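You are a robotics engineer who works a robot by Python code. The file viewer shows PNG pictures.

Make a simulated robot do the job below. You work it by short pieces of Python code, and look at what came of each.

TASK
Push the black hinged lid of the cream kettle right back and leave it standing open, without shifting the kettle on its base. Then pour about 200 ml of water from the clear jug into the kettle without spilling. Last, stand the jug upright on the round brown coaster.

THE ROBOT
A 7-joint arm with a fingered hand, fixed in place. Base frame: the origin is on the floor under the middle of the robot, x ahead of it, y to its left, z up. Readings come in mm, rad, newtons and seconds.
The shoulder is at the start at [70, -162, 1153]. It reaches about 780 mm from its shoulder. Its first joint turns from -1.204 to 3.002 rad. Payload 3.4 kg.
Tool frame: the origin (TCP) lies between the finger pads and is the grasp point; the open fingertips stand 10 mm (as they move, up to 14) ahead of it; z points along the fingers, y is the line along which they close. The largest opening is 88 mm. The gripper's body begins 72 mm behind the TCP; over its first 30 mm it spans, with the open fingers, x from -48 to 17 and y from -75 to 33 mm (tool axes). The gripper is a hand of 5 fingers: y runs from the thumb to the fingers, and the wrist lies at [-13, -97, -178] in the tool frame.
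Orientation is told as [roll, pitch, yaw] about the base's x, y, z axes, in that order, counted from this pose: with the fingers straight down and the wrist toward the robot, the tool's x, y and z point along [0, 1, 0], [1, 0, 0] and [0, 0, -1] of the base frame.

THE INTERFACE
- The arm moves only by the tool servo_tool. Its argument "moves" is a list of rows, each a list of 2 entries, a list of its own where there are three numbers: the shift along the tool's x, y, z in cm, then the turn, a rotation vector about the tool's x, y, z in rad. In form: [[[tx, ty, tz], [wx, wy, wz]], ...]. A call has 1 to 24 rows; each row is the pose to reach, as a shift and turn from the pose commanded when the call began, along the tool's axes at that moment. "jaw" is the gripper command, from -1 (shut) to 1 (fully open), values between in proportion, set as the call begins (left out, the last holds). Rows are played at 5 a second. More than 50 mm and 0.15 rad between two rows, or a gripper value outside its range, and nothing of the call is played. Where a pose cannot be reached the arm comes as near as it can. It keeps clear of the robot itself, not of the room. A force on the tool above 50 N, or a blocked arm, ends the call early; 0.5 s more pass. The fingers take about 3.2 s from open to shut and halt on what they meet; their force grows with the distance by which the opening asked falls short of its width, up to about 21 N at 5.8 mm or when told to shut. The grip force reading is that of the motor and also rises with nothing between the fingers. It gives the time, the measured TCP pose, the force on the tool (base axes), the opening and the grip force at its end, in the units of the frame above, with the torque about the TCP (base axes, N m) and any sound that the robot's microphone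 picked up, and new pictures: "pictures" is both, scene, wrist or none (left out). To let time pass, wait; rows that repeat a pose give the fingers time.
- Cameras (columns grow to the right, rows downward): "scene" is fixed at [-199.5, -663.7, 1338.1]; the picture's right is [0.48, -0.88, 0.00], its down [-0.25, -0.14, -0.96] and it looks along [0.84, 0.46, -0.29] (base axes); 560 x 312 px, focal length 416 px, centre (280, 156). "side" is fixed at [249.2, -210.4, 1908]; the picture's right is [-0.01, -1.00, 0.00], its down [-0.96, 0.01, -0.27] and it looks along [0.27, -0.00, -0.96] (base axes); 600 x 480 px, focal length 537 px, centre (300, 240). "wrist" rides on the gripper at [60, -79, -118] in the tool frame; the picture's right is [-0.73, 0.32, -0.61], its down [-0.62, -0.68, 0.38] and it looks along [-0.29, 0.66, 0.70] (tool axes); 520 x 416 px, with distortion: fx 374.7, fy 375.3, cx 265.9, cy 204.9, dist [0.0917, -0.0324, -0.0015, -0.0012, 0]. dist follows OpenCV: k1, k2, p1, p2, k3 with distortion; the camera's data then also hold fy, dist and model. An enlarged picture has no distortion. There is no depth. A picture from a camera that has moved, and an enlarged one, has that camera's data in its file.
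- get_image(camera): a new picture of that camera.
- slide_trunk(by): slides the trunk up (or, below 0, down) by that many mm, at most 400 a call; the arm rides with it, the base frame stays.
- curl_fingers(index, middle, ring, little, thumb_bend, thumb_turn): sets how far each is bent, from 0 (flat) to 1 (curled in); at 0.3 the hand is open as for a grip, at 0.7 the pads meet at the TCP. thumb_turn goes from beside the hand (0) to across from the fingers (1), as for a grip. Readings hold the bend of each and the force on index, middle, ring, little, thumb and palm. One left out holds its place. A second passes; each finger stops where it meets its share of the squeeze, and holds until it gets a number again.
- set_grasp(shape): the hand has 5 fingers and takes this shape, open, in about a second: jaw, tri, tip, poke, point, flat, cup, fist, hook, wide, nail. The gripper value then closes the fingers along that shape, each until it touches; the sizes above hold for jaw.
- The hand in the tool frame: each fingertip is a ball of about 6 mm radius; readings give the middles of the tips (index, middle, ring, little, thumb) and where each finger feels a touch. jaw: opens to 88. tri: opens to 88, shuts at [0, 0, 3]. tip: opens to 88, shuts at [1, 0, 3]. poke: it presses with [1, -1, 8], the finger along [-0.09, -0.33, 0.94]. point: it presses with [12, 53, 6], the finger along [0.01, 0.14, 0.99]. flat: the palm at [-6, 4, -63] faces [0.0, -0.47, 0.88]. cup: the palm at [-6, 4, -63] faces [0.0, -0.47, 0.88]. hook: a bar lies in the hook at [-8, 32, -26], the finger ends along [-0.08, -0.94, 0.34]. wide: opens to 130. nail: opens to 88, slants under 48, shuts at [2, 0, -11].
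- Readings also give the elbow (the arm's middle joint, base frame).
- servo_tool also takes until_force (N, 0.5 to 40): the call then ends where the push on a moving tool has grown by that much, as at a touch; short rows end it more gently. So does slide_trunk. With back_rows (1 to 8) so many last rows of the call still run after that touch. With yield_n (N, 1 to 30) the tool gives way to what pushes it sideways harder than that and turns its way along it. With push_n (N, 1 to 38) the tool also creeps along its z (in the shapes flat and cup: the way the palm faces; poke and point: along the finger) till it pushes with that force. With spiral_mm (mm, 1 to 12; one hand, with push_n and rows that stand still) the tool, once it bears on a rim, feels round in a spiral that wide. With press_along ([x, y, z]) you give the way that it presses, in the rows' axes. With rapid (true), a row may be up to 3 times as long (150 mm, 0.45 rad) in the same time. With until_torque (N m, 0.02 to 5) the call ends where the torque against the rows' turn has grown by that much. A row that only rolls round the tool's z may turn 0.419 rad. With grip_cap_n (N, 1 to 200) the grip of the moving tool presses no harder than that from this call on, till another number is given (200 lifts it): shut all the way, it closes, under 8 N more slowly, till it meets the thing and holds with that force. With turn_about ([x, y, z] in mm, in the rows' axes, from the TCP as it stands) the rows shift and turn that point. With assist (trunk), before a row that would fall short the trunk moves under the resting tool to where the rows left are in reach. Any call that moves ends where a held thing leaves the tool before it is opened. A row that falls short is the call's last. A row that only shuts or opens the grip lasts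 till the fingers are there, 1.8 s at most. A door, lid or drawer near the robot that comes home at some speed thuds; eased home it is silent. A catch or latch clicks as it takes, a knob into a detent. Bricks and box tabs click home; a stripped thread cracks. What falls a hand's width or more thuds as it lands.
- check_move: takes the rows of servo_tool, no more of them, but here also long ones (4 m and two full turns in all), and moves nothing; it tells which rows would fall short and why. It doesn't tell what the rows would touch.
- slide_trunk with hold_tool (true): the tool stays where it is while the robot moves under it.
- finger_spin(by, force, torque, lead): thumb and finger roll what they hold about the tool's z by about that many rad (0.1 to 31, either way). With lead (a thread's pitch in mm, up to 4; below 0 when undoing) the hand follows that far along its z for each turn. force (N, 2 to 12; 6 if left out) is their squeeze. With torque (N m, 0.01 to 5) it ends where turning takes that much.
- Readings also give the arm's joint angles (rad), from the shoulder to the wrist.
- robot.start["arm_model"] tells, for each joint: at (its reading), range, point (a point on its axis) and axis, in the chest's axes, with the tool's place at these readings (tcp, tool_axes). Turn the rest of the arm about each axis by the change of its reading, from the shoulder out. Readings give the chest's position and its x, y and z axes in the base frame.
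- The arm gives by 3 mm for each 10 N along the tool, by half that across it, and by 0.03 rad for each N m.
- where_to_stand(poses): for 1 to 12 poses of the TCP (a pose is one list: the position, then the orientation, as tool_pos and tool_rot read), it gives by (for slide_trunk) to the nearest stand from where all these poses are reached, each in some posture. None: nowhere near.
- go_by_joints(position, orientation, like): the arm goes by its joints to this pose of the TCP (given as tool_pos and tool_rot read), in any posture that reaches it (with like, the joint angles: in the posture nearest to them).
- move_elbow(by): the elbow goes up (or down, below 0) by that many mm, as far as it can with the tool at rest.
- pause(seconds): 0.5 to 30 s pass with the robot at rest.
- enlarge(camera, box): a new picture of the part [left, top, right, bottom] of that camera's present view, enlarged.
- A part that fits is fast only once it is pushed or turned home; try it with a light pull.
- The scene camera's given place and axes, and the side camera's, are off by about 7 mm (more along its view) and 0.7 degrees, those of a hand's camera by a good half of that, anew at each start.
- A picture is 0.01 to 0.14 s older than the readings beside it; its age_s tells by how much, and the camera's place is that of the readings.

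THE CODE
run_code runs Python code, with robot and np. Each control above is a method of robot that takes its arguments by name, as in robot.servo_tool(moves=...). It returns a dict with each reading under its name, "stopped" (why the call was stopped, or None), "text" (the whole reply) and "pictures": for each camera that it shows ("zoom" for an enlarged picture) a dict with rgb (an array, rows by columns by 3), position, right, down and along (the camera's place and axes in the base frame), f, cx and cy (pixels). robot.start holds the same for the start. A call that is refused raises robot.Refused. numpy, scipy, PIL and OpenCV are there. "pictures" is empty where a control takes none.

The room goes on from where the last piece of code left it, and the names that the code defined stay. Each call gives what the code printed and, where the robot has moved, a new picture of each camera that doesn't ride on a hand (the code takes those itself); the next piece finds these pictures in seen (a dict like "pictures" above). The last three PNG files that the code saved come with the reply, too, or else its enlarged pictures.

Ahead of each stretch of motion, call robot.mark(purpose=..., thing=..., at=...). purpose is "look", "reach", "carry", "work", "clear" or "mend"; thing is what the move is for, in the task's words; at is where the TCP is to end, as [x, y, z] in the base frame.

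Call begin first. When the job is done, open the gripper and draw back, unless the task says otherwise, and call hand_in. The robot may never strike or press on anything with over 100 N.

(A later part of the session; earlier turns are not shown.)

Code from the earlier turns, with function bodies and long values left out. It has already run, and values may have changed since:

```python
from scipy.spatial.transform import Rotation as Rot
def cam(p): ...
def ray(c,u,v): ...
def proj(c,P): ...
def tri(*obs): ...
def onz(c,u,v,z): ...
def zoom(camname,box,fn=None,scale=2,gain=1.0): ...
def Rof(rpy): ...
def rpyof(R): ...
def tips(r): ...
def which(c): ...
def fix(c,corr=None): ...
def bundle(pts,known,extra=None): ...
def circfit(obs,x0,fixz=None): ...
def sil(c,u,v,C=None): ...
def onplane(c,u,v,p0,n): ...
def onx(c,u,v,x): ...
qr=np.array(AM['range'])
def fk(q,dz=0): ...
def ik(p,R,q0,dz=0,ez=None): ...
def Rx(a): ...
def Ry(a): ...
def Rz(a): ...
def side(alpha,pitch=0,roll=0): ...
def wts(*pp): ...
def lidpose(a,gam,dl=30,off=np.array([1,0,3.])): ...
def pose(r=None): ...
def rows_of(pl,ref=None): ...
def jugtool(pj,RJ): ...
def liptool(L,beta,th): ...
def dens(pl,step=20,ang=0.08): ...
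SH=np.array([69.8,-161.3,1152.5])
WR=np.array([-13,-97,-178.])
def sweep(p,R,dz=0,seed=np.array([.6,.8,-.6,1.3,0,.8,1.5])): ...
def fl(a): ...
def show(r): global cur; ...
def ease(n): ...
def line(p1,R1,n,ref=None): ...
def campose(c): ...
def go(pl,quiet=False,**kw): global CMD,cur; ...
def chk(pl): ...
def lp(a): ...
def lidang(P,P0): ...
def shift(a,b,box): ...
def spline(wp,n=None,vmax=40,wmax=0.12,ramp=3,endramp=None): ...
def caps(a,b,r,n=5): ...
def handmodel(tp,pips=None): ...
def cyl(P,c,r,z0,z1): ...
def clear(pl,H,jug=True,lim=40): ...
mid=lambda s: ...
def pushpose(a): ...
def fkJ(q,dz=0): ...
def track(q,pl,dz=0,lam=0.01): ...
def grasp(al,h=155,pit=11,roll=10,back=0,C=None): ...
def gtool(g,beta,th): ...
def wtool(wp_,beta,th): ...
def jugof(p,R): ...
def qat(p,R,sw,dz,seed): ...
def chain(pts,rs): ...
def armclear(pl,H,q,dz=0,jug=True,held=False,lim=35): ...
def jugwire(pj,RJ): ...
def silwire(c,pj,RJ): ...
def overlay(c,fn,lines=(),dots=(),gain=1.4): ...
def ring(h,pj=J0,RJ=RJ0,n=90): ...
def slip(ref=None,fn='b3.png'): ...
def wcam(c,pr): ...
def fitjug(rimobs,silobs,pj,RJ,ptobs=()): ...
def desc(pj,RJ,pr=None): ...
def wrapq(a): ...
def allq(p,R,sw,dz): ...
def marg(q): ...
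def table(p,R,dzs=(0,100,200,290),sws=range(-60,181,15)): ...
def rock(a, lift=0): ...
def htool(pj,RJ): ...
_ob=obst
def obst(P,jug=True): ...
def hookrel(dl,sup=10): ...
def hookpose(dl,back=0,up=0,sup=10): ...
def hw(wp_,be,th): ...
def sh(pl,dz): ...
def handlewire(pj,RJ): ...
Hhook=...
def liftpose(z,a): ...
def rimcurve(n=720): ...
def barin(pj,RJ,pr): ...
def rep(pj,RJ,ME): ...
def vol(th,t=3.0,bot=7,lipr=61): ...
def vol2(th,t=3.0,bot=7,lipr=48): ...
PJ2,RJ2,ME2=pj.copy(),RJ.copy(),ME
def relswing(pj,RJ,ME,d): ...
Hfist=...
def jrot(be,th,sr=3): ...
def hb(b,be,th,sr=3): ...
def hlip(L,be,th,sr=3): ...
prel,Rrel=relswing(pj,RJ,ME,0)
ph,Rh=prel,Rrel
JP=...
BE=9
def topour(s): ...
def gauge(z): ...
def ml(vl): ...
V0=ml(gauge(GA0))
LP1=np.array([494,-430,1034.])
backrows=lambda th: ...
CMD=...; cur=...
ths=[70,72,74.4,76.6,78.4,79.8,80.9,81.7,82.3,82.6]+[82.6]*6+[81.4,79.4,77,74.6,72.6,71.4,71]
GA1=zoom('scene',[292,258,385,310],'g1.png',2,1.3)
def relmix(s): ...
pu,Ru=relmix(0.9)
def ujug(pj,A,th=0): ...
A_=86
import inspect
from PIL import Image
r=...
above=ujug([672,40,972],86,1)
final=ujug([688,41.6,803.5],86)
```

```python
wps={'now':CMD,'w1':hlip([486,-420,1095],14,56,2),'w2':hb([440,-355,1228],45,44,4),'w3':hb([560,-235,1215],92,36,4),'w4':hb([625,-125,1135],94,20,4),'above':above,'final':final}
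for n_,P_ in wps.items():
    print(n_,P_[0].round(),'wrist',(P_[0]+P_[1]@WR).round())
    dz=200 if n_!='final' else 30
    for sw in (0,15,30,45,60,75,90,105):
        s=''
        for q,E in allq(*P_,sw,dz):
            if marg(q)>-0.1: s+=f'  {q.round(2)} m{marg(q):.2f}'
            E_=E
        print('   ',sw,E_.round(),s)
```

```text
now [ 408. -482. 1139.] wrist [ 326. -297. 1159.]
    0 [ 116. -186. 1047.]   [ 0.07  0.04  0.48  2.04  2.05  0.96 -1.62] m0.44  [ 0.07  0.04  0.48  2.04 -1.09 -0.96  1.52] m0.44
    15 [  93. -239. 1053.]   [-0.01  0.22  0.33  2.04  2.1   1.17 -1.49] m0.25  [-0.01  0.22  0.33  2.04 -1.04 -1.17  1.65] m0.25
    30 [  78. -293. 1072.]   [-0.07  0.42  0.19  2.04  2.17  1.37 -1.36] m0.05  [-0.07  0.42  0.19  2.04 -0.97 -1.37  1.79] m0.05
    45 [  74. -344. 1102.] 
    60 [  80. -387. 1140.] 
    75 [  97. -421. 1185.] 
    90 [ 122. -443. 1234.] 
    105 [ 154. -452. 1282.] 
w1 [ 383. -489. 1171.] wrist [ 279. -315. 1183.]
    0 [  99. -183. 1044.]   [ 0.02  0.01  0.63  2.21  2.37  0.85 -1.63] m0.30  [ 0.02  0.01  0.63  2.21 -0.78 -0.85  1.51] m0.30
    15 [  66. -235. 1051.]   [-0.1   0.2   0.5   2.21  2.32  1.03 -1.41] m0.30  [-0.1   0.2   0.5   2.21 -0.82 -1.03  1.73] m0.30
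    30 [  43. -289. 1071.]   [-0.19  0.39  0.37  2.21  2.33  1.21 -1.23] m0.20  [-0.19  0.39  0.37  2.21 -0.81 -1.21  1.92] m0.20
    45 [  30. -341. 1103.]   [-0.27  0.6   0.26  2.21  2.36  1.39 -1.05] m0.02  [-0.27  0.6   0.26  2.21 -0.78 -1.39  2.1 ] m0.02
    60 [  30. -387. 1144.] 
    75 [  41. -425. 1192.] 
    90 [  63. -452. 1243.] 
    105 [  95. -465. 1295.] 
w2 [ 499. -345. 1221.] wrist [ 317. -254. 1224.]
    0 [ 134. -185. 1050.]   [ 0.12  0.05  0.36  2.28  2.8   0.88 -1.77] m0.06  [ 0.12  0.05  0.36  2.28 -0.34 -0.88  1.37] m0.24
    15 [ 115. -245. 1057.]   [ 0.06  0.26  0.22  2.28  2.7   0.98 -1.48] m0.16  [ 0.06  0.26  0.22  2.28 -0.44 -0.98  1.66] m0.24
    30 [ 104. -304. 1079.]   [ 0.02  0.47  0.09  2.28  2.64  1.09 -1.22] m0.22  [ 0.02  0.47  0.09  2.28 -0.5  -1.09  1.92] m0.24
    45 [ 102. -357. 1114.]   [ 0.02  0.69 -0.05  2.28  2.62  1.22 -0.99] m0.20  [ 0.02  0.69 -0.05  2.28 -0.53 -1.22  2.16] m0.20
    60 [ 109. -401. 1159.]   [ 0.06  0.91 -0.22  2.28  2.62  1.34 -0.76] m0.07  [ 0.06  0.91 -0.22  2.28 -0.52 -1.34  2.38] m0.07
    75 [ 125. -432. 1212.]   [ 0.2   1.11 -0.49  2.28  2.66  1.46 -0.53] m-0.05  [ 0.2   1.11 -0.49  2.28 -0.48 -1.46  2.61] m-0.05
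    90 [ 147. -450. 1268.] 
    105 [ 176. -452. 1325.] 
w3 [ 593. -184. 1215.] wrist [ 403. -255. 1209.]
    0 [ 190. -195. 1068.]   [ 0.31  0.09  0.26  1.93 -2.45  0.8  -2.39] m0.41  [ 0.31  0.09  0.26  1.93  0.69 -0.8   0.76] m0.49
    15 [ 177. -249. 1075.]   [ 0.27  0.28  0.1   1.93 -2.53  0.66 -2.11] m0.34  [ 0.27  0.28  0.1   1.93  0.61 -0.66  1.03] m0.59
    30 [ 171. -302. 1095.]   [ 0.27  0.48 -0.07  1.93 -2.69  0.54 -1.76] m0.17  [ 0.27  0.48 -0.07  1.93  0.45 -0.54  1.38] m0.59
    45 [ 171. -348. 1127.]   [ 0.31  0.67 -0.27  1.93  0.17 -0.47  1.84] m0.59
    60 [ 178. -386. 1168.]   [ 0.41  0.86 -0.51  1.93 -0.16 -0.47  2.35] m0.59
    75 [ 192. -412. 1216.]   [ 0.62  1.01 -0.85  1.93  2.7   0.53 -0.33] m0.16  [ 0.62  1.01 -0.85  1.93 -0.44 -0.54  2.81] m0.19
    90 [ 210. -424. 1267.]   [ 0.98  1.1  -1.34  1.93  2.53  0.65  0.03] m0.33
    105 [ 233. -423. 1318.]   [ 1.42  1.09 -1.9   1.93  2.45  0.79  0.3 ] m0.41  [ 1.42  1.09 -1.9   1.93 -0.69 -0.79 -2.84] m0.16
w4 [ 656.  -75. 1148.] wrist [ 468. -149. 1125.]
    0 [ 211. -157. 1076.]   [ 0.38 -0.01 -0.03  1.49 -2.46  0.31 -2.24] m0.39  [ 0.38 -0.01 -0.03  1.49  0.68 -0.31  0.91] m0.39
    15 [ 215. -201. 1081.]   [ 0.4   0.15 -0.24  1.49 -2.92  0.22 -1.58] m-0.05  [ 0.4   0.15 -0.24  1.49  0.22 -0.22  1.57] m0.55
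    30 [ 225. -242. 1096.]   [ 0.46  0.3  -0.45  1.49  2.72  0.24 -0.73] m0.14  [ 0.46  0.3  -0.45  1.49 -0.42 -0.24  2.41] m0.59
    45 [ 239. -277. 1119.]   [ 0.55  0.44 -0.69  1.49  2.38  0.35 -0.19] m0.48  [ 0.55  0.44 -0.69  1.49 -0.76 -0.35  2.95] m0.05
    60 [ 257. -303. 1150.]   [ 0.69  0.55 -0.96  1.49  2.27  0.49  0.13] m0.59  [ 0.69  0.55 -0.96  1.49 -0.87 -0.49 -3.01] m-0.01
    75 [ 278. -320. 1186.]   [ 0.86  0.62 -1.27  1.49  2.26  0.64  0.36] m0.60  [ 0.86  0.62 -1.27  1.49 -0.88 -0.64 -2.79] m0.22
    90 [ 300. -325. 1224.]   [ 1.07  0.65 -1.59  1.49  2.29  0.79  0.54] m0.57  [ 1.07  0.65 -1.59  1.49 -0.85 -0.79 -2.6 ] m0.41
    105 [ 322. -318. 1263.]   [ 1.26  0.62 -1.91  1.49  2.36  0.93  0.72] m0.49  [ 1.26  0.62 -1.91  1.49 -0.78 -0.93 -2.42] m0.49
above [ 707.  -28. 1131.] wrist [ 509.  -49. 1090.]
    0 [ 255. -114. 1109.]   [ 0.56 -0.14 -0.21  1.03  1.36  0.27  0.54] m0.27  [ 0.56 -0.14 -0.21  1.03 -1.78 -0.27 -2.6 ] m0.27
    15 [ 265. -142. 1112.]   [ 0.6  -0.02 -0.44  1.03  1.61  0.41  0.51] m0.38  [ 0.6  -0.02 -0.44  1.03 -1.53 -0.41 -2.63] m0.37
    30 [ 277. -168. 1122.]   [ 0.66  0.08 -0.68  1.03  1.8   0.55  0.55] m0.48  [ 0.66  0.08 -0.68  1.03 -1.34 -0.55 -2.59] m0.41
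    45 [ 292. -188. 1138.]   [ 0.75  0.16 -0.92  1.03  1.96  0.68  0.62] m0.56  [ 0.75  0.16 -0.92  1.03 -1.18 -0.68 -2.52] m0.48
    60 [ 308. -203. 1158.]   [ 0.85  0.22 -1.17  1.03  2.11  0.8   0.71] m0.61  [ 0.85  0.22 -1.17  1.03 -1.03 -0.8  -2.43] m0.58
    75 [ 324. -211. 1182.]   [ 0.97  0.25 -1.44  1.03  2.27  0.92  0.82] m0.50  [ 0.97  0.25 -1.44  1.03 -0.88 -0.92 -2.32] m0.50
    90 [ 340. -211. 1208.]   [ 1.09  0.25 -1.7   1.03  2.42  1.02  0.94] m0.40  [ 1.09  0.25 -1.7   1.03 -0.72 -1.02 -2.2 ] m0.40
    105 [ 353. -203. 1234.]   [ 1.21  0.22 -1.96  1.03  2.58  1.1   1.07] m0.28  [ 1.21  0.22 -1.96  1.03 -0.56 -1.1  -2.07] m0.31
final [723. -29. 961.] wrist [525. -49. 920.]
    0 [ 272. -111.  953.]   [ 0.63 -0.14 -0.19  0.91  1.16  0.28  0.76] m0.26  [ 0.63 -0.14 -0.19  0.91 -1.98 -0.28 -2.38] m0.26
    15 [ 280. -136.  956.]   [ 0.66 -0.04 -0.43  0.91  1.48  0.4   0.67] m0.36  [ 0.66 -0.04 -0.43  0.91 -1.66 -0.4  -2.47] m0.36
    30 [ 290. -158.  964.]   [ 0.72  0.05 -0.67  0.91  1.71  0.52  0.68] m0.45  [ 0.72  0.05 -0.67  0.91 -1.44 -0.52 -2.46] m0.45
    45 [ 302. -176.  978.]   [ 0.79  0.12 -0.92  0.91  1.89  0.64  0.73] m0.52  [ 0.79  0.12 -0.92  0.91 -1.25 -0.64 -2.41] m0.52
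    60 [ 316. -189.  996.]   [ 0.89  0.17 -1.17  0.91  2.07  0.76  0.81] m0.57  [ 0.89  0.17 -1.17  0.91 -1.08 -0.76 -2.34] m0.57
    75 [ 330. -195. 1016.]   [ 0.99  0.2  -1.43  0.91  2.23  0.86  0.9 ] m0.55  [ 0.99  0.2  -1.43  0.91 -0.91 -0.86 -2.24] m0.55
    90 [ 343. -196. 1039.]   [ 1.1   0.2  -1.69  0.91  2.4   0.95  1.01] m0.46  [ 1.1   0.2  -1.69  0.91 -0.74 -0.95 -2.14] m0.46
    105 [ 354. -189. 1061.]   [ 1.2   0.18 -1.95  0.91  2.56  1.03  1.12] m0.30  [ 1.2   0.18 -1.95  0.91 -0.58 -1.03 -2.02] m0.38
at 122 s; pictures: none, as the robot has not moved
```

```python
q0=cur['joint angles']
def swv(E,W,dz):
    s=SH+[0,0,dz];n=(W-s)/np.linalg.norm(W-s);dn=np.array([0,0,-1.])+n[2]*n;dn/=np.linalg.norm(dn);ou=np.cross(dn,n);e=E-s
    return np.degrees(np.arctan2(e@ou,e@dn))
for ab in (ujug([672,40,972],86,1),ujug([668,0,985],88,1),ujug([665,-30,990],88,1)):
    wp=[CMD,hlip([486,-420,1095],14,56,2),hb([440,-355,1228],45,44,4),hb([560,-245,1215],92,36,4),hb([630,-165,1150],94,20,4),ab]
    full=spline(wp,n=40,ramp=4,endramp=4)
    print(chk(full[1::2])['text'])
    for i,(q,E,W,e) in enumerate(track(q0,full,200)):
        if i%2==1: print(i,q.round(2),E.round(),round(swv(E,W,200)),round(e))
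print(chk(full[1::2]).keys())
```

```text
would fall short: row 19, 20 (row 19: the arm would meet the robot's body; short by 12.0 mm and 0.052 rad; another posture of the arm reaches the last pose; with assist the robot looks for a place from which the rows are in reach)
fingertips at the last pose, as now bent (base frame): [[660.0, -53.0, 1124.0], [661.0, -51.0, 1108.0], [662.0, -48.0, 1096.0], [669.0, -43.0, 1082.0], [699.0, -93.0, 1151.0]]
1 [-0.02  0.2   0.38  2.07 -1.02 -1.12  1.64] [  91. -232. 1051.] 13 0
3 [-0.06  0.21  0.43  2.14 -0.93 -1.09  1.69] [  77. -236. 1052.] 15 0
5 [-0.1   0.21  0.49  2.21 -0.82 -1.05  1.74] [  64. -239. 1052.] 16 0
7 [-0.11  0.21  0.48  2.27 -0.72 -1.02  1.77] [  63. -239. 1052.] 16 0
9 [-0.07  0.22  0.41  2.3  -0.65 -1.02  1.76] [  75. -238. 1052.] 15 0
11 [-0.02  0.23  0.33  2.3  -0.6  -1.01  1.74] [  90. -240. 1053.] 15 0
13 [ 0.03  0.26  0.25  2.29 -0.52 -1.01  1.71] [ 105. -246. 1056.] 16 0
15 [ 0.06  0.31  0.18  2.27 -0.41 -0.98  1.69] [ 117. -259. 1062.] 18 0
17 [ 0.09  0.37  0.14  2.25 -0.28 -0.94  1.67] [ 123. -277. 1070.] 22 0
19 [ 0.11  0.45  0.11  2.22 -0.13 -0.88  1.66] [ 128. -298. 1080.] 27 0
21 [ 0.13  0.53  0.06  2.18  0.01 -0.8   1.66] [ 132. -319. 1093.] 32 0
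23 [ 0.16  0.6   0.    2.11  0.16 -0.69  1.65] [ 140. -336. 1106.] 37 0
25 [ 0.23  0.64 -0.1   2.    0.28 -0.55  1.64] [ 154. -343. 1116.] 40 0
27 [ 0.32  0.59 -0.22  1.85  0.35 -0.42  1.63] [ 178. -328. 1114.] 39 0
29 [ 0.39  0.47 -0.28  1.68  0.36 -0.32  1.62] [ 201. -294. 1104.] 34 0
31 [ 0.43  0.29 -0.27  1.51  0.31 -0.24  1.62] [ 220. -243. 1094.] 24 0
33 [ 0.46  0.07 -0.16  1.35  0.21 -0.15  1.61] [ 231. -178. 1088.] 9 0
35 [ 0.49 -0.14 -0.01  1.21  0.11 -0.04  1.56] [ 238. -116. 1096.] -8 0
37 [ 0.53 -0.29  0.12  1.08  0.06  0.06  1.51] [ 245.  -77. 1111.] -21 0
39 [ 0.56 -0.33  0.17  1.04  0.06  0.1   1.5 ] [ 249.  -66. 1118.] -24 0
every row is in reach
fingertips at the last pose, as now bent (base frame): [[660.0, -93.0, 1137.0], [660.0, -92.0, 1121.0], [661.0, -88.0, 1109.0], [668.0, -83.0, 1095.0], [700.0, -132.0, 1164.0]]
1 [-0.02  0.2   0.38  2.07 -1.02 -1.12  1.64] [  91. -232. 1051.] 13 0
3 [-0.06  0.21  0.43  2.14 -0.93 -1.09  1.69] [  77. -236. 1052.] 15 0
5 [-0.1   0.21  0.49  2.21 -0.82 -1.05  1.74] [  64. -239. 1052.] 16 0
7 [-0.11  0.21  0.48  2.27 -0.72 -1.02  1.77] [  63. -239. 1052.] 16 0
9 [-0.07  0.21  0.42  2.3  -0.66 -1.01  1.76] [  74. -238. 1052.] 15 0
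11 [-0.02  0.23  0.33  2.3  -0.6  -1.01  1.74] [  89. -240. 1053.] 15 0
13 [ 0.03  0.25  0.25  2.29 -0.52 -1.01  1.71] [ 105. -246. 1056.] 15 0
15 [ 0.06  0.3   0.19  2.27 -0.41 -0.99  1.69] [ 117. -259. 1062.] 18 0
17 [ 0.09  0.37  0.14  2.25 -0.28 -0.95  1.67] [ 123. -277. 1070.] 22 0
19 [ 0.11  0.45  0.11  2.22 -0.13 -0.89  1.66] [ 128. -298. 1080.] 27 0
21 [ 0.13  0.53  0.07  2.18  0.01 -0.8   1.66] [ 132. -319. 1093.] 32 0
23 [ 0.16  0.6   0.01  2.11  0.15 -0.69  1.65] [ 139. -336. 1106.] 36 0
25 [ 0.22  0.64 -0.09  2.01  0.28 -0.56  1.64] [ 153. -344. 1116.] 40 0
27 [ 0.31  0.59 -0.21  1.86  0.35 -0.43  1.62] [ 176. -329. 1114.] 39 0
29 [ 0.38  0.48 -0.27  1.7   0.35 -0.34  1.62] [ 199. -296. 1105.] 34 0
31 [ 0.43  0.31 -0.27  1.53  0.31 -0.24  1.62] [ 218. -248. 1094.] 25 0
33 [ 0.46  0.13 -0.19  1.38  0.25 -0.17  1.62] [ 230. -195. 1089.] 13 0
35 [ 0.48 -0.04 -0.07  1.27  0.18 -0.1   1.61] [ 237. -147. 1092.] 0 0
37 [ 0.51 -0.16  0.03  1.19  0.15 -0.04  1.59] [ 244. -114. 1100.] -10 0
39 [ 0.52 -0.19  0.07  1.16  0.14 -0.01  1.58] [ 246. -104. 1104.] -13 0
every row is in reach
fingertips at the last pose, as now bent (base frame): [[657.0, -123.0, 1142.0], [657.0, -122.0, 1126.0], [658.0, -118.0, 1114.0], [665.0, -113.0, 1100.0], [697.0, -162.0, 1170.0]]
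1 [-0.02  0.2   0.38  2.07 -1.02 -1.12  1.64] [  91. -232. 1051.] 13 0
3 [-0.06  0.21  0.43  2.14 -0.93 -1.09  1.69] [  77. -236. 1052.] 15 0
5 [-0.1   0.21  0.49  2.21 -0.82 -1.05  1.74] [  64. -239. 1052.] 16 0
7 [-0.11  0.21  0.48  2.27 -0.72 -1.02  1.77] [  63. -239. 1052.] 16 0
9 [-0.07  0.21  0.41  2.3  -0.66 -1.01  1.76] [  75. -238. 1052.] 15 0
11 [-0.02  0.23  0.33  2.3  -0.6  -1.01  1.74] [  90. -240. 1053.] 15 0
13 [ 0.03  0.26  0.25  2.29 -0.52 -1.01  1.71] [ 105. -246. 1056.] 15 0
15 [ 0.06  0.31  0.19  2.27 -0.41 -0.98  1.69] [ 117. -259. 1062.] 18 0
17 [ 0.09  0.37  0.15  2.25 -0.27 -0.94  1.67] [ 123. -278. 1070.] 22 0
19 [ 0.11  0.45  0.11  2.22 -0.12 -0.88  1.67] [ 128. -299. 1081.] 27 0
21 [ 0.13  0.54  0.07  2.17  0.02 -0.79  1.66] [ 132. -320. 1094.] 32 0
23 [ 0.16  0.61  0.01  2.11  0.16 -0.68  1.65] [ 139. -338. 1107.] 37 0
25 [ 0.23  0.64 -0.09  2.    0.29 -0.55  1.64] [ 154. -344. 1116.] 40 0
27 [ 0.31  0.59 -0.21  1.86  0.35 -0.43  1.62] [ 177. -328. 1114.] 39 0
29 [ 0.38  0.47 -0.28  1.7   0.35 -0.34  1.62] [ 199. -295. 1104.] 34 0
31 [ 0.43  0.31 -0.27  1.53  0.31 -0.24  1.62] [ 218. -248. 1094.] 25 0
33 [ 0.45  0.15 -0.19  1.39  0.26 -0.17  1.63] [ 229. -202. 1089.] 14 0
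35 [ 0.47  0.01 -0.08  1.3   0.22 -0.12  1.63] [ 236. -163. 1090.] 3 0
37 [ 0.49 -0.08  0.01  1.24  0.19 -0.07  1.62] [ 241. -136. 1095.] -5 0
39 [ 0.5  -0.11  0.04  1.22  0.18 -0.06  1.62] [ 243. -128. 1097.] -8 0
dict_keys(['stopped', 'text', 'every row is in reach', 'fingertips at the last pose, as now bent (base frame)', 'pictures'])
at 122 s; pictures: scene, side
```

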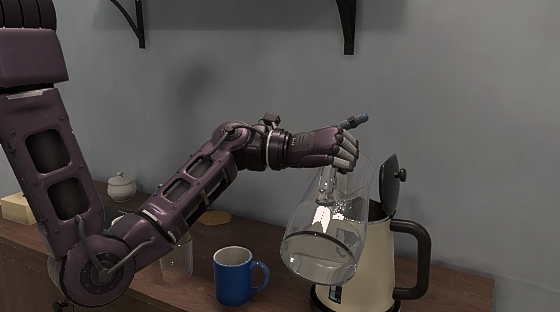

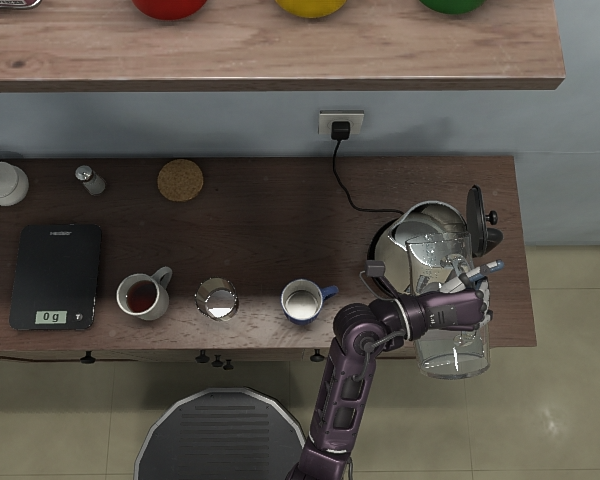

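```python
for A in (84,88,92,96):
    f_=ujug([687,41.6,803.5],A)
    for dz in (30,50,70):
        s=''
        for sw in (0,15,30,45,60,75,90):
            c=allq(*f_,sw,dz)
            if not c: continue
            q,E=c[0];W=f_[0]+f_[1]@WR
            X=np.array(caps(E,W,44,20)+[list(W)+[50],list(E)+[62]]);o=obst(X[:,:3],False)
            d={k:(v-X[:,3]).min() for k,v in o.items()};k=min(d,key=d.get);s+=f' {sw}:{k}{d[k]:.0f}'
        print(A,dz,'q4',q[3].round(2),s)
import time,itertools
t0=time.time();res=[]
for az3,az4,sr4,y4,z4 in itertools.product((92,105),(100,115,125),(4,-8,-18),(-165,-120),(1150,)):
    ab=ujug([668,25,975],90,1)
    wp=[CMD,hlip([486,-420,1095],14,56,2),hb([440,-355,1228],45,44,4),hb([560,-245,1215],az3,33,2),hb([630,y4,z4],az4,14,sr4),ab]
    full=spline(wp,n=40,ramp=4,endramp=4);T=track(q0,full,200);q,E,W,e=T[-1]
    print(az3,az4,sr4,y4,z4,q.round(2),round(swv(E,W,200)),round(max(t[3] for t in T)))
print(time.time()-t0)
```

```text
84 30 q4 0.93  0:glass-11 15:glass-10 30:glass-7 45:glass-3 60:glass2 75:glass7 90:glass12
84 50 q4 0.82  0:glass-6 15:glass-5 30:glass-3 45:glass1 60:glass5 75:glass9 90:glass13
84 70 q4 0.69  0:glass-0 15:glass1 30:glass2 45:glass5 60:glass8 75:glass10 90:glass13
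88 30 q4 0.9  0:glass-9 15:glass-8 30:glass-5 45:glass0 60:glass6 75:glass12 90:glass16
88 50 q4 0.79  0:glass-3 15:glass-2 30:glass1 45:glass4 60:glass9 75:glass13 90:glass17
88 70 q4 0.64  0:glass3 15:glass4 30:glass6 45:glass8 60:glass11 75:glass14 90:glass17
92 30 q4 0.86  0:glass-6 15:glass-4 30:glass-0 45:glass6 60:glass12 75:glass17 90:glass22
92 50 q4 0.74  0:glass0 15:glass2 30:glass5 45:glass9 60:glass14 75:glass18 90:glass22
92 70 q4 0.58  0:glass9 15:glass10 30:glass11 45:glass14 60:glass17 75:glass20 90:glass22
96 30 q4 0.8  0:glass-2 15:glass1 30:glass6 45:glass12 60:glass18 75:glass24 90:glass28
96 50 q4 0.67  0:glass6 15:glass8 30:glass12 45:glass16 60:glass20 75:glass25 90:glass28
96 70 q4 0.47  0:glass16 15:glass17 30:glass19 45:glass21 60:glass23 75:glass25 90:glass27
92 100 4 -165 1150 [ 0.54 -0.2   0.03  1.07  0.18  0.05  1.55] -13 0
92 100 4 -120 1150 [ 0.54 -0.21  0.03  1.07  0.13  0.05  1.6 ] -13 0
92 100 -8 -165 1150 [ 0.54 -0.21  0.03  1.07  0.11  0.05  1.62] -13 0
92 100 -8 -120 1150 [ 0.54 -0.21  0.04  1.07  0.05  0.05  1.67] -13 0
92 100 -18 -165 1150 [ 0.54 -0.21  0.04  1.07  0.05  0.05  1.67] -13 0
92 100 -18 -120 1150 [ 0.54 -0.21  0.04  1.07 -0.    0.05  1.72] -13 0
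92 115 4 -165 1150 [ 0.54 -0.2   0.01  1.07  0.41  0.05  1.33] -11 0
92 115 4 -120 1150 [ 0.54 -0.2   0.02  1.07  0.35  0.05  1.39] -12 0
92 115 -8 -165 1150 [ 0.54 -0.2   0.02  1.07  0.27  0.05  1.46] -12 0
92 115 -8 -120 1150 [ 0.54 -0.2   0.03  1.07  0.22  0.05  1.51] -12 0
92 115 -18 -165 1150 [ 0.54 -0.2   0.03  1.07  0.2   0.05  1.53] -13 0
92 115 -18 -120 1150 [ 0.54 -0.21  0.03  1.07  0.15  0.05  1.58] -13 0
92 125 4 -165 1150 [ 0.54 -0.19 -0.    1.07  0.56  0.05  1.19] -11 0
92 125 4 -120 1150 [ 0.54 -0.19  0.    1.07  0.54  0.05  1.22] -11 0
92 125 -8 -165 1150 [ 0.54 -0.19  0.01  1.07  0.42  0.05  1.32] -11 0
92 125 -8 -120 1150 [ 0.54 -0.2   0.02  1.07  0.37  0.05  1.38] -12 0
92 125 -18 -165 1150 [ 0.54 -0.2   0.02  1.07  0.31  0.05  1.43] -12 0
92 125 -18 -120 1150 [ 0.54 -0.2   0.02  1.07  0.26  0.05  1.47] -12 0
105 100 4 -165 1150 [ 0.54 -0.2   0.02  1.07  0.28  0.05  1.46] -12 0
105 100 4 -120 1150 [ 0.54 -0.2   0.03  1.07  0.21  0.05  1.52] -12 0
105 100 -8 -165 1150 [ 0.54 -0.2   0.02  1.07  0.26  0.05  1.47] -12 0
105 100 -8 -120 1150 [ 0.54 -0.2   0.03  1.07  0.2   0.05  1.53] -13 0
105 100 -18 -165 1150 [ 0.54 -0.2   0.02  1.07  0.25  0.05  1.49] -12 0
105 100 -18 -120 1150 [ 0.54 -0.2   0.03  1.07  0.19  0.05  1.54] -13 0
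105 115 4 -165 1150 [ 0.54 -0.19  0.01  1.07  0.49  0.05  1.26] -11 0
105 115 4 -120 1150 [ 0.54 -0.2   0.01  1.07  0.41  0.05  1.33] -12 0
105 115 -8 -165 1150 [ 0.54 -0.2   0.01  1.07  0.42  0.05  1.32] -11 0
105 115 -8 -120 1150 [ 0.54 -0.2   0.02  1.07  0.35  0.05  1.39] -12 0
105 115 -18 -165 1150 [ 0.54 -0.2   0.01  1.07  0.39  0.05  1.35] -12 0
105 115 -18 -120 1150 [ 0.54 -0.2   0.02  1.07  0.32  0.05  1.41] -12 0
105 125 4 -165 1150 [ 0.54 -0.19 -0.    1.07  0.59  0.05  1.17] -11 0
105 125 4 -120 1150 [ 0.54 -0.19  0.    1.07  0.54  0.05  1.21] -11 0
105 125 -8 -165 1150 [ 0.54 -0.19 -0.    1.07  0.57  0.05  1.19] -11 0
105 125 -8 -120 1150 [ 0.54 -0.19  0.01  1.07  0.48  0.05  1.27] -11 0
105 125 -18 -165 1150 [ 0.54 -0.19  0.    1.07  0.51  0.05  1.24] -11 0
105 125 -18 -120 1150 [ 0.54 -0.19  0.01  1.07  0.43  0.05  1.32] -11 0
3.3165431022644043
at 122 s; pictures: none, as the robot has not moved
```

```python
import types
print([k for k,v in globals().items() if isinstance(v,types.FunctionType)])
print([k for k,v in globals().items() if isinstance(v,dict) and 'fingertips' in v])
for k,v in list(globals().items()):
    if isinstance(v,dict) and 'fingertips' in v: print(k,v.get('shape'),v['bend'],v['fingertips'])
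np.set_printoptions(suppress=True,linewidth=200)
print(Hhook.shape,Hfist.shape)
for nm,H in (('hook',Hhook),('fist',Hfist)):
    J=pu+H[:,:3]@Ru.T
    i=np.argsort(J[:,1]-H[:,3])[:8];print(nm,np.c_[H[i],J[i]].round())
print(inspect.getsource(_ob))
```

```text
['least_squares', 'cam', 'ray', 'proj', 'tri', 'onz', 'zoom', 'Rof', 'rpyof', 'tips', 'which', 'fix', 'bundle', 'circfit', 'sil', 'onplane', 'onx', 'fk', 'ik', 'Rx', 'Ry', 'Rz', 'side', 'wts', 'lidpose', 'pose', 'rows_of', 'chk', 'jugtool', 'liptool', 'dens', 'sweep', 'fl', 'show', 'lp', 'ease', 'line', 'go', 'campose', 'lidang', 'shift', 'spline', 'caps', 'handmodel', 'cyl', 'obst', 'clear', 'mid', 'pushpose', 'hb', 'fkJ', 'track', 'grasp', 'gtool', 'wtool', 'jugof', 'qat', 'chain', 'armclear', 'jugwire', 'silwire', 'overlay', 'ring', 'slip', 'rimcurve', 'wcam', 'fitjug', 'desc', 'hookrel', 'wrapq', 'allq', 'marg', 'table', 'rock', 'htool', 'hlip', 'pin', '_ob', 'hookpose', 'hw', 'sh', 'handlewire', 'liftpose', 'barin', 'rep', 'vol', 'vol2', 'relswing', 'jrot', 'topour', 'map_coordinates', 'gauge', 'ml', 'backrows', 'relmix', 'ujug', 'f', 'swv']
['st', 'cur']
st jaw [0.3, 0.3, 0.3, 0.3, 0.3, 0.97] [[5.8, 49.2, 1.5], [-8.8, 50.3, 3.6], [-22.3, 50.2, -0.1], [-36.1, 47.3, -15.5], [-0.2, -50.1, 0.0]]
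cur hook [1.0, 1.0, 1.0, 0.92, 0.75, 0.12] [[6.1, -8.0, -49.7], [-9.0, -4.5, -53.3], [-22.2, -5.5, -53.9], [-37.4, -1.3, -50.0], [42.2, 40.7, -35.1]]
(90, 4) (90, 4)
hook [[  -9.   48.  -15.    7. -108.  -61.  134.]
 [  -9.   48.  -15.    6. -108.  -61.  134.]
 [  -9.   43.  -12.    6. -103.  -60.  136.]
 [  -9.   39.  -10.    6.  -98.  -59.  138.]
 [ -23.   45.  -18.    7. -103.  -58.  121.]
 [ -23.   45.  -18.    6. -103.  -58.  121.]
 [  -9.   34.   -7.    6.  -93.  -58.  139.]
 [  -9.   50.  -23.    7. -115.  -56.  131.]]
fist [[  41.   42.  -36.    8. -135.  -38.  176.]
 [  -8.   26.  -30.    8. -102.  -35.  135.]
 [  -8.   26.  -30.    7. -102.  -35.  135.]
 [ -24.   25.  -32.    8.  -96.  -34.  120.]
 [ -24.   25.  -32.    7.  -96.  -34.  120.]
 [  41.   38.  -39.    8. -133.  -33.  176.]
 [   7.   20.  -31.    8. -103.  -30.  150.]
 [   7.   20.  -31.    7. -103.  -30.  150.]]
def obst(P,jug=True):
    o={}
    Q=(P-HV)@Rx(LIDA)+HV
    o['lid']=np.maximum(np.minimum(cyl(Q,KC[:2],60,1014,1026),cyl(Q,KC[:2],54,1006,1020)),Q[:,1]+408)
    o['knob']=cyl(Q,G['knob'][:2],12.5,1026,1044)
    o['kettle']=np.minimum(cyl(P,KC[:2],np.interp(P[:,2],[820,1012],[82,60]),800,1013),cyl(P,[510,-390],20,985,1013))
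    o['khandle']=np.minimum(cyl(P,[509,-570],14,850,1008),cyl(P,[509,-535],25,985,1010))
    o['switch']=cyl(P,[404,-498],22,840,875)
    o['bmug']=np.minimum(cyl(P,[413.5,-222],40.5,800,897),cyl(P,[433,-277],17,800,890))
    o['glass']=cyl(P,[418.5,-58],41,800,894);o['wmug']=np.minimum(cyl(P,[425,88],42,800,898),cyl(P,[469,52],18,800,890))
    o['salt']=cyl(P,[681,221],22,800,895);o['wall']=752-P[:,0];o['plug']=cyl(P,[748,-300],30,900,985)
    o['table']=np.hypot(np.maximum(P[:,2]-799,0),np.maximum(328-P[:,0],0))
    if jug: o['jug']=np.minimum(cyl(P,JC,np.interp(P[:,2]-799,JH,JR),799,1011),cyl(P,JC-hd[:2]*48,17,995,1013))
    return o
at 122 s; pictures: none, as the robot has not moved
```

```python
def jinterp(qa_,qb_,dz=200,n=12,pr=True):
    out=[]
    for s in np.linspace(0,1,n+1):
        q=np.array(qa_)*(1-s)+np.array(qb_)*s;p,R,P,J=fkJ(q,dz);pj,RJ=jugof(p,R)
        X=np.vstack([np.c_[pj+JP[:,:3]@RJ.T,JP[:,3]],np.c_[p+Hfist[:,:3]@R.T,Hfist[:,3]],np.array(caps(P[3],P[5],44,10))]);o=obst(X[:,:3],False)
        d={k:int((v-X[:,3]).min()) for k,v in o.items() if (v-X[:,3]).min()<90}
        tilt=np.degrees(np.arccos(RJ[2,2]));az=np.degrees(np.arctan2(RJ[1,0],RJ[0,0]))
        if pr: print(round(s,2),p.round(),'base',pj.round(),'tilt',round(tilt),'fwd',round(np.degrees(np.arcsin(-RJ[2,0]))),'side',round(np.degrees(np.arcsin(RJ[2,1]))),'az',round(az),d)
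        out.append((p,R))
    return out
ab=ujug([660,36,975],88,1)
qb=[q for q,E in allq(*ab,85,200) if marg(q)>0 and q[5]>0][0];print(qb.round(2))
for end in (hb([560,-240,1210],90,32,4),hb([585,-215,1185],90,22,4),hb([600,-190,1160],90,10,3)):
    wp=[CMD,hlip([486,-420,1095],14,56,2),hb([440,-355,1228],45,44,4),end]
    c1=spline(wp,ramp=3,endramp=3,wmax=0.11);T=track(q0,c1,200);print(len(c1),T[-1][0].round(2))
    jinterp(T[-1][0],qb)
```

```text
[ 1.05  0.31 -1.6   1.13  2.36  0.98  0.88]
19 [ 0.27  0.56 -0.15  1.92  0.26 -0.49  1.7 ]
0.0 [ 595. -191. 1213.] base [ 553. -219. 1046.] tilt 32 fwd 32 side 2 az 95 {}
0.08 [ 597. -134. 1213.] base [ 562. -153. 1043.] tilt 27 fwd 27 side 0 az 104 {}
0.17 [ 595.  -86. 1216.] base [ 566.  -93. 1044.] tilt 22 fwd 21 side -3 az 111 {}
0.25 [ 593.  -47. 1220.] base [ 565.  -39. 1048.] tilt 17 fwd 16 side -6 az 116 {}
0.33 [ 592.  -17. 1223.] base [ 564.    7. 1053.] tilt 14 fwd 11 side -9 az 119 {}
0.42 [ 596.    5. 1224.] base [ 563.   44. 1057.] tilt 12 fwd 6 side -11 az 121 {}
0.5 [ 603.   20. 1220.] base [ 566.   72. 1058.] tilt 12 fwd 1 side -12 az 121 {}
0.58 [ 614.   29. 1212.] base [ 573.   92. 1055.] tilt 12 fwd -3 side -12 az 120 {}
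0.67 [ 629.   32. 1200.] base [ 584.  102. 1046.] tilt 12 fwd -6 side -10 az 116 {}
0.75 [ 646.   28. 1183.] base [ 600.  103. 1033.] tilt 11 fwd -7 side -8 az 111 {'wall': 78}
0.83 [ 663.   17. 1165.] base [ 619.   94. 1015.] tilt 8 fwd -7 side -5 az 104 {'wall': 67}
0.92 [ 681.   -3. 1148.] base [639.  73. 996.] tilt 5 fwd -5 side -2 az 97 {'wall': 54}
1.0 [ 697.  -30. 1133.] base [661.  41. 978.] tilt 1 fwd -1 side 1 az 88 {'wall': 31}
20 [ 0.32  0.42 -0.18  1.78  0.2  -0.4   1.79]
0.0 [ 620. -167. 1197.] base [ 578. -166. 1027.] tilt 22 fwd 22 side 1 az 94 {}
0.08 [ 619. -110. 1204.] base [ 584. -103. 1034.] tilt 18 fwd 18 side -1 az 103 {}
0.17 [ 615.  -62. 1213.] base [ 583.  -46. 1042.] tilt 15 fwd 14 side -5 az 110 {}
0.25 [ 609.  -25. 1221.] base [ 580.    3. 1051.] tilt 13 fwd 10 side -8 az 115 {}
0.33 [ 606.    3. 1226.] base [ 576.   43. 1059.] tilt 12 fwd 6 side -11 az 119 {}
0.42 [ 607.   23. 1228.] base [ 574.   75. 1064.] tilt 13 fwd 2 side -13 az 121 {}
0.5 [ 611.   36. 1225.] base [ 575.   98. 1066.] tilt 14 fwd -2 side -14 az 121 {}
0.58 [ 621.   43. 1217.] base [ 581.  113. 1062.] tilt 14 fwd -5 side -13 az 119 {}
0.67 [ 633.   43. 1204.] base [ 591.  119. 1053.] tilt 14 fwd -7 side -11 az 116 {'wall': 86}
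0.75 [ 649.   36. 1188.] base [ 605.  115. 1038.] tilt 12 fwd -8 side -9 az 111 {'wall': 75}
0.83 [ 665.   22. 1169.] base [ 623.  101. 1019.] tilt 9 fwd -8 side -6 az 104 {'wall': 65}
0.92 [ 682.    0. 1150.] base [642.  77. 998.] tilt 6 fwd -5 side -2 az 96 {'wall': 52}
1.0 [ 697.  -30. 1133.] base [661.  41. 978.] tilt 1 fwd -1 side 1 az 88 {'wall': 31}
21 [ 0.32  0.26 -0.15  1.67  0.12 -0.3   1.91]
0.0 [ 635. -146. 1182.] base [ 595. -109. 1016.] tilt 10 fwd 10 side 1 az 93 {}
0.08 [ 634.  -89. 1199.] base [ 598.  -49. 1033.] tilt 8 fwd 7 side -4 az 102 {}
0.17 [ 628.  -43. 1214.] base [ 595.    3. 1049.] tilt 9 fwd 5 side -8 az 109 {}
0.25 [ 620.   -7. 1226.] base [ 590.   47. 1063.] tilt 11 fwd 2 side -11 az 115 {}
0.33 [ 615.   20. 1234.] base [ 584.   82. 1073.] tilt 14 fwd -1 side -14 az 118 {}
0.42 [ 614.   39. 1236.] base [ 580.  109. 1080.] tilt 16 fwd -4 side -16 az 121 {}
0.5 [ 617.   51. 1233.] base [ 580.  127. 1080.] tilt 17 fwd -6 side -16 az 121 {}
0.58 [ 624.   56. 1225.] base [ 585.  137. 1075.] tilt 18 fwd -8 side -15 az 119 {}
0.67 [ 636.   55. 1211.] base [ 595.  139. 1064.] tilt 17 fwd -10 side -13 az 116 {'wall': 84}
0.75 [ 650.   46. 1194.] base [ 609.  131. 1047.] tilt 14 fwd -10 side -10 az 111 {'wall': 74}
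0.83 [ 666.   29. 1174.] base [ 625.  112. 1025.] tilt 11 fwd -9 side -6 az 104 {'wall': 65}
0.92 [ 682.    4. 1153.] base [ 643.   82. 1002.] tilt 6 fwd -6 side -3 az 96 {'wall': 51}
1.0 [ 697.  -30. 1133.] base [661.  41. 978.] tilt 1 fwd -1 side 1 az 88 {'wall': 31}
at 122 s; pictures: none, as the robot has not moved
```

```python
ab=ujug([655,36,975],88,1)
for sw in (80,):
  qb=[q for q,E in allq(*ab,sw,200) if marg(q)>0 and q[5]>0][0];print(qb.round(2))
  for end in (hb([440,-355,1228],45,40,4),hb([460,-340,1235],50,30,4),hb([490,-320,1240],55,24,6),hb([450,-370,1240],38,28,6)):
    wp=[CMD,hlip([486,-420,1095],14,56,2),end]
    c1=spline(wp,ramp=3,endramp=3,wmax=0.10);T=track(q0,c1,200);print(len(c1),T[-1][0].round(2))
    jinterp(T[-1][0],qb)
```

```text
[ 1.    0.32 -1.52  1.16  2.31  0.96  0.83]
13 [ 0.06  0.26  0.22  2.27 -0.45 -0.97  1.74]
0.0 [ 499. -345. 1224.] base [ 433. -352. 1063.] tilt 40 fwd 40 side 3 az 50 {'kettle': 34}
0.08 [ 550. -250. 1223.] base [ 495. -273. 1059.] tilt 37 fwd 37 side 2 az 69 {'kettle': 86}
0.17 [ 573. -158. 1230.] base [ 536. -187. 1062.] tilt 34 fwd 34 side -1 az 86 {}
0.25 [ 576.  -77. 1240.] base [ 557. -100. 1068.] tilt 30 fwd 29 side -5 az 99 {}
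0.33 [ 569.  -13. 1251.] base [ 561.  -22. 1077.] tilt 26 fwd 24 side -9 az 109 {}
0.42 [ 560.   33. 1260.] base [ 556.   44. 1086.] tilt 23 fwd 19 side -13 az 117 {}
0.5 [ 556.   63. 1263.] base [ 548.   93. 1092.] tilt 21 fwd 13 side -16 az 123 {}
0.58 [ 563.   80. 1259.] base [ 545.  127. 1092.] tilt 19 fwd 6 side -18 az 125 {}
0.67 [ 579.   85. 1245.] base [ 552.  145. 1083.] tilt 17 fwd 1 side -17 az 124 {}
0.75 [ 605.   78. 1222.] base [ 568.  147. 1066.] tilt 15 fwd -4 side -14 az 119 {}
0.83 [ 635.   58. 1193.] base [ 593.  132. 1040.] tilt 11 fwd -6 side -9 az 111 {'wall': 89}
0.92 [ 665.   22. 1161.] base [ 624.   97. 1009.] tilt 6 fwd -5 side -4 az 101 {'wall': 69}
1.0 [ 692.  -30. 1133.] base [656.  41. 978.] tilt 1 fwd -1 side 1 az 88 {'wall': 36}
14 [ 0.11  0.23  0.21  2.24 -0.39 -0.91  1.83]
0.0 [ 518. -325. 1240.] base [ 471. -315. 1072.] tilt 30 fwd 30 side 2 az 55 {'kettle': 61}
0.08 [ 561. -231. 1244.] base [ 522. -234. 1074.] tilt 28 fwd 28 side 0 az 73 {}
0.17 [ 579. -142. 1254.] base [ 553. -149. 1081.] tilt 26 fwd 25 side -4 az 88 {}
0.25 [ 579.  -66. 1265.] base [ 565.  -68. 1091.] tilt 24 fwd 22 side -8 az 101 {}
0.33 [ 570.   -7. 1274.] base [ 564.    5. 1100.] tilt 22 fwd 18 side -12 az 111 {}
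0.42 [ 562.   36. 1280.] base [ 556.   63. 1108.] tilt 21 fwd 14 side -16 az 119 {}
0.5 [ 560.   64. 1280.] base [ 548.  107. 1112.] tilt 20 fwd 8 side -18 az 124 {}
0.58 [ 567.   79. 1272.] base [ 546.  137. 1108.] tilt 20 fwd 3 side -19 az 126 {}
0.67 [ 584.   84. 1255.] base [ 553.  152. 1097.] tilt 18 fwd -2 side -18 az 124 {}
0.75 [ 608.   78. 1229.] base [ 570.  152. 1076.] tilt 16 fwd -6 side -14 az 119 {}
0.83 [ 637.   58. 1197.] base [ 596.  135. 1046.] tilt 12 fwd -7 side -9 az 111 {'wall': 87}
0.92 [ 667.   22. 1163.] base [ 626.   98. 1012.] tilt 7 fwd -6 side -4 az 100 {'wall': 68}
1.0 [ 692.  -30. 1133.] base [656.  41. 978.] tilt 1 fwd -1 side 1 az 88 {'wall': 36}
16 [ 0.18  0.23  0.17  2.18 -0.28 -0.87  1.86]
0.0 [ 546. -298. 1250.] base [ 506. -279. 1081.] tilt 24 fwd 24 side 2 az 62 {}
0.08 [ 579. -208. 1257.] base [ 544. -199. 1086.] tilt 22 fwd 22 side -1 az 78 {}
0.17 [ 590. -124. 1267.] base [ 565. -118. 1095.] tilt 21 fwd 21 side -4 az 92 {}
0.25 [ 586.  -54. 1277.] base [ 571.  -43. 1104.] tilt 20 fwd 18 side -9 az 104 {}
0.33 [ 576.    0. 1285.] base [ 566.   22. 1113.] tilt 20 fwd 15 side -13 az 114 {}
0.42 [ 568.   39. 1289.] base [ 558.   75. 1119.] tilt 20 fwd 10 side -16 az 121 {}
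0.5 [ 567.   64. 1287.] base [ 551.  114. 1120.] tilt 20 fwd 6 side -19 az 125 {}
0.58 [ 575.   78. 1276.] base [ 550.  140. 1115.] tilt 19 fwd 1 side -19 az 126 {}
0.67 [ 592.   81. 1258.] base [ 558.  152. 1102.] tilt 18 fwd -4 side -18 az 124 {}
0.75 [ 615.   74. 1231.] base [ 576.  151. 1079.] tilt 16 fwd -7 side -14 az 119 {}
0.83 [ 642.   54. 1198.] base [ 600.  133. 1048.] tilt 12 fwd -8 side -9 az 111 {'wall': 83}
0.92 [ 669.   20. 1164.] base [ 628.   97. 1013.] tilt 7 fwd -6 side -4 az 100 {'wall': 66}
1.0 [ 692.  -30. 1133.] base [656.  41. 978.] tilt 1 fwd -1 side 1 az 88 {'wall': 36}
13 [ 0.17  0.17  0.27  2.22 -0.52 -0.96  1.86]
0.0 [ 510. -365. 1246.] base [ 468. -342. 1078.] tilt 28 fwd 28 side 3 az 45 {'kettle': 51}
0.08 [ 567. -268. 1255.] base [ 529. -262. 1085.] tilt 27 fwd 27 side 0 az 64 {}
0.17 [ 594. -171. 1268.] base [ 568. -174. 1095.] tilt 25 fwd 25 side -4 az 81 {}
0.25 [ 597.  -86. 1280.] base [ 585.  -87. 1106.] tilt 24 fwd 23 side -9 az 95 {}
0.33 [ 587.  -17. 1291.] base [ 586.   -9. 1116.] tilt 24 fwd 20 side -13 az 107 {}
0.42 [ 575.   32. 1297.] base [ 576.   56. 1124.] tilt 23 fwd 16 side -17 az 116 {}
0.5 [ 568.   64. 1296.] base [ 565.  105. 1127.] tilt 23 fwd 11 side -20 az 122 {}
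0.58 [ 572.   82. 1288.] base [ 559.  137. 1123.] tilt 21 fwd 5 side -21 az 125 {}
0.67 [ 586.   88. 1270.] base [ 562.  154. 1110.] tilt 20 fwd -1 side -20 az 124 {}
0.75 [ 610.   82. 1242.] base [ 576.  155. 1087.] tilt 17 fwd -5 side -16 az 120 {}
0.83 [ 638.   62. 1207.] base [ 600.  138. 1055.] tilt 13 fwd -7 side -11 az 112 {'wall': 86}
0.92 [ 667.   25. 1169.] base [ 628.  101. 1017.] tilt 7 fwd -6 side -5 az 101 {'wall': 67}
1.0 [ 692.  -30. 1133.] base [656.  41. 978.] tilt 1 fwd -1 side 1 az 88 {'wall': 36}
at 122 s; pictures: none, as the robot has not moved
```

```python
res=[]
for x3,y3,z3,az3,th3,sr3 in itertools.product((560,590),(-270,-235),(1190,1215),(90,102,112),(30,38),(4,10)):
    wp=[CMD,hlip([486,-420,1095],14,56,2),hb([440,-355,1228],45,44,4),hb([x3,y3,z3],az3,th3,sr3)]
    c1=spline(wp,n=12,ramp=1,endramp=1);T=track(q0,c1,200);P_=c1+jinterp(T[-1][0],qb,pr=False)
    B=np.array([jugof(*a)[0] for a in P_]);Tt=np.array([a[0] for a in P_])
    L=np.linalg.norm(np.diff(B,axis=0),axis=1).sum()+np.linalg.norm(np.diff(Tt,axis=0),axis=1).sum()
    res.append((round(L),x3,y3,z3,az3,th3,sr3,round(B[:,1].max()),round(swv(T[-1][1],T[-1][2],200)),T[-1][0].round(2)))
res.sort(key=lambda a:a[0])
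for r_ in res[:12]+res[-3:]: print(r_)
```

```text
(1291, 560, -270, 1190, 102, 30, 10, 41, 76, array([ 0.5 ,  1.06, -0.69,  1.73,  0.88,  0.02,  1.63]))
(1291, 560, -270, 1215, 102, 30, 10, 41, 75, array([ 0.51,  1.08, -0.64,  1.77,  1.01, -0.05,  1.52]))
(1297, 560, -270, 1190, 112, 30, 4, 41, 85, array([ 0.65,  1.12, -0.93,  1.66,  0.74,  0.22,  1.82]))
(1298, 560, -270, 1215, 112, 30, 4, 41, 86, array([ 0.74,  1.16, -0.99,  1.71,  0.86,  0.19,  1.76]))
(1299, 560, -270, 1215, 102, 38, 10, 41, 75, array([ 0.52,  1.08, -0.64,  1.78,  0.93, -0.09,  1.47]))
(1301, 560, -235, 1190, 112, 30, 4, 41, 76, array([ 0.55,  1.02, -0.77,  1.73,  0.78,  0.09,  1.69]))
(1303, 560, -270, 1190, 102, 38, 10, 41, 76, array([ 0.51,  1.07, -0.69,  1.74,  0.81, -0.02,  1.57]))
(1304, 560, -235, 1215, 112, 30, 4, 41, 76, array([ 0.59,  1.05, -0.76,  1.78,  0.91,  0.03,  1.61]))
(1307, 560, -270, 1215, 112, 38, 4, 41, 86, array([ 0.74,  1.17, -0.98,  1.71,  0.78,  0.17,  1.71]))
(1307, 590, -270, 1190, 102, 30, 10, 41, 80, array([ 0.73,  1.04, -0.93,  1.59,  0.94,  0.09,  1.63]))
(1307, 590, -270, 1215, 102, 30, 10, 41, 80, array([ 0.77,  1.07, -0.93,  1.64,  1.13,  0.04,  1.48]))
(1308, 560, -235, 1190, 112, 30, 10, 41, 91, array([ 0.9 ,  1.13, -1.24,  1.69,  0.89,  0.23,  1.75]))
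(1582, 560, -235, 1215, 90, 38, 4, 91, 38, array([ 0.29,  0.58, -0.18,  1.94,  0.23, -0.52,  1.65]))
(1596, 590, -235, 1215, 90, 30, 4, 91, 34, array([ 0.38,  0.52, -0.2 ,  1.8 ,  0.27, -0.47,  1.7 ]))
(1601, 560, -235, 1215, 90, 30, 4, 98, 34, array([ 0.28,  0.53, -0.14,  1.93,  0.26, -0.51,  1.71]))
at 122 s; pictures: none, as the robot has not moved
```

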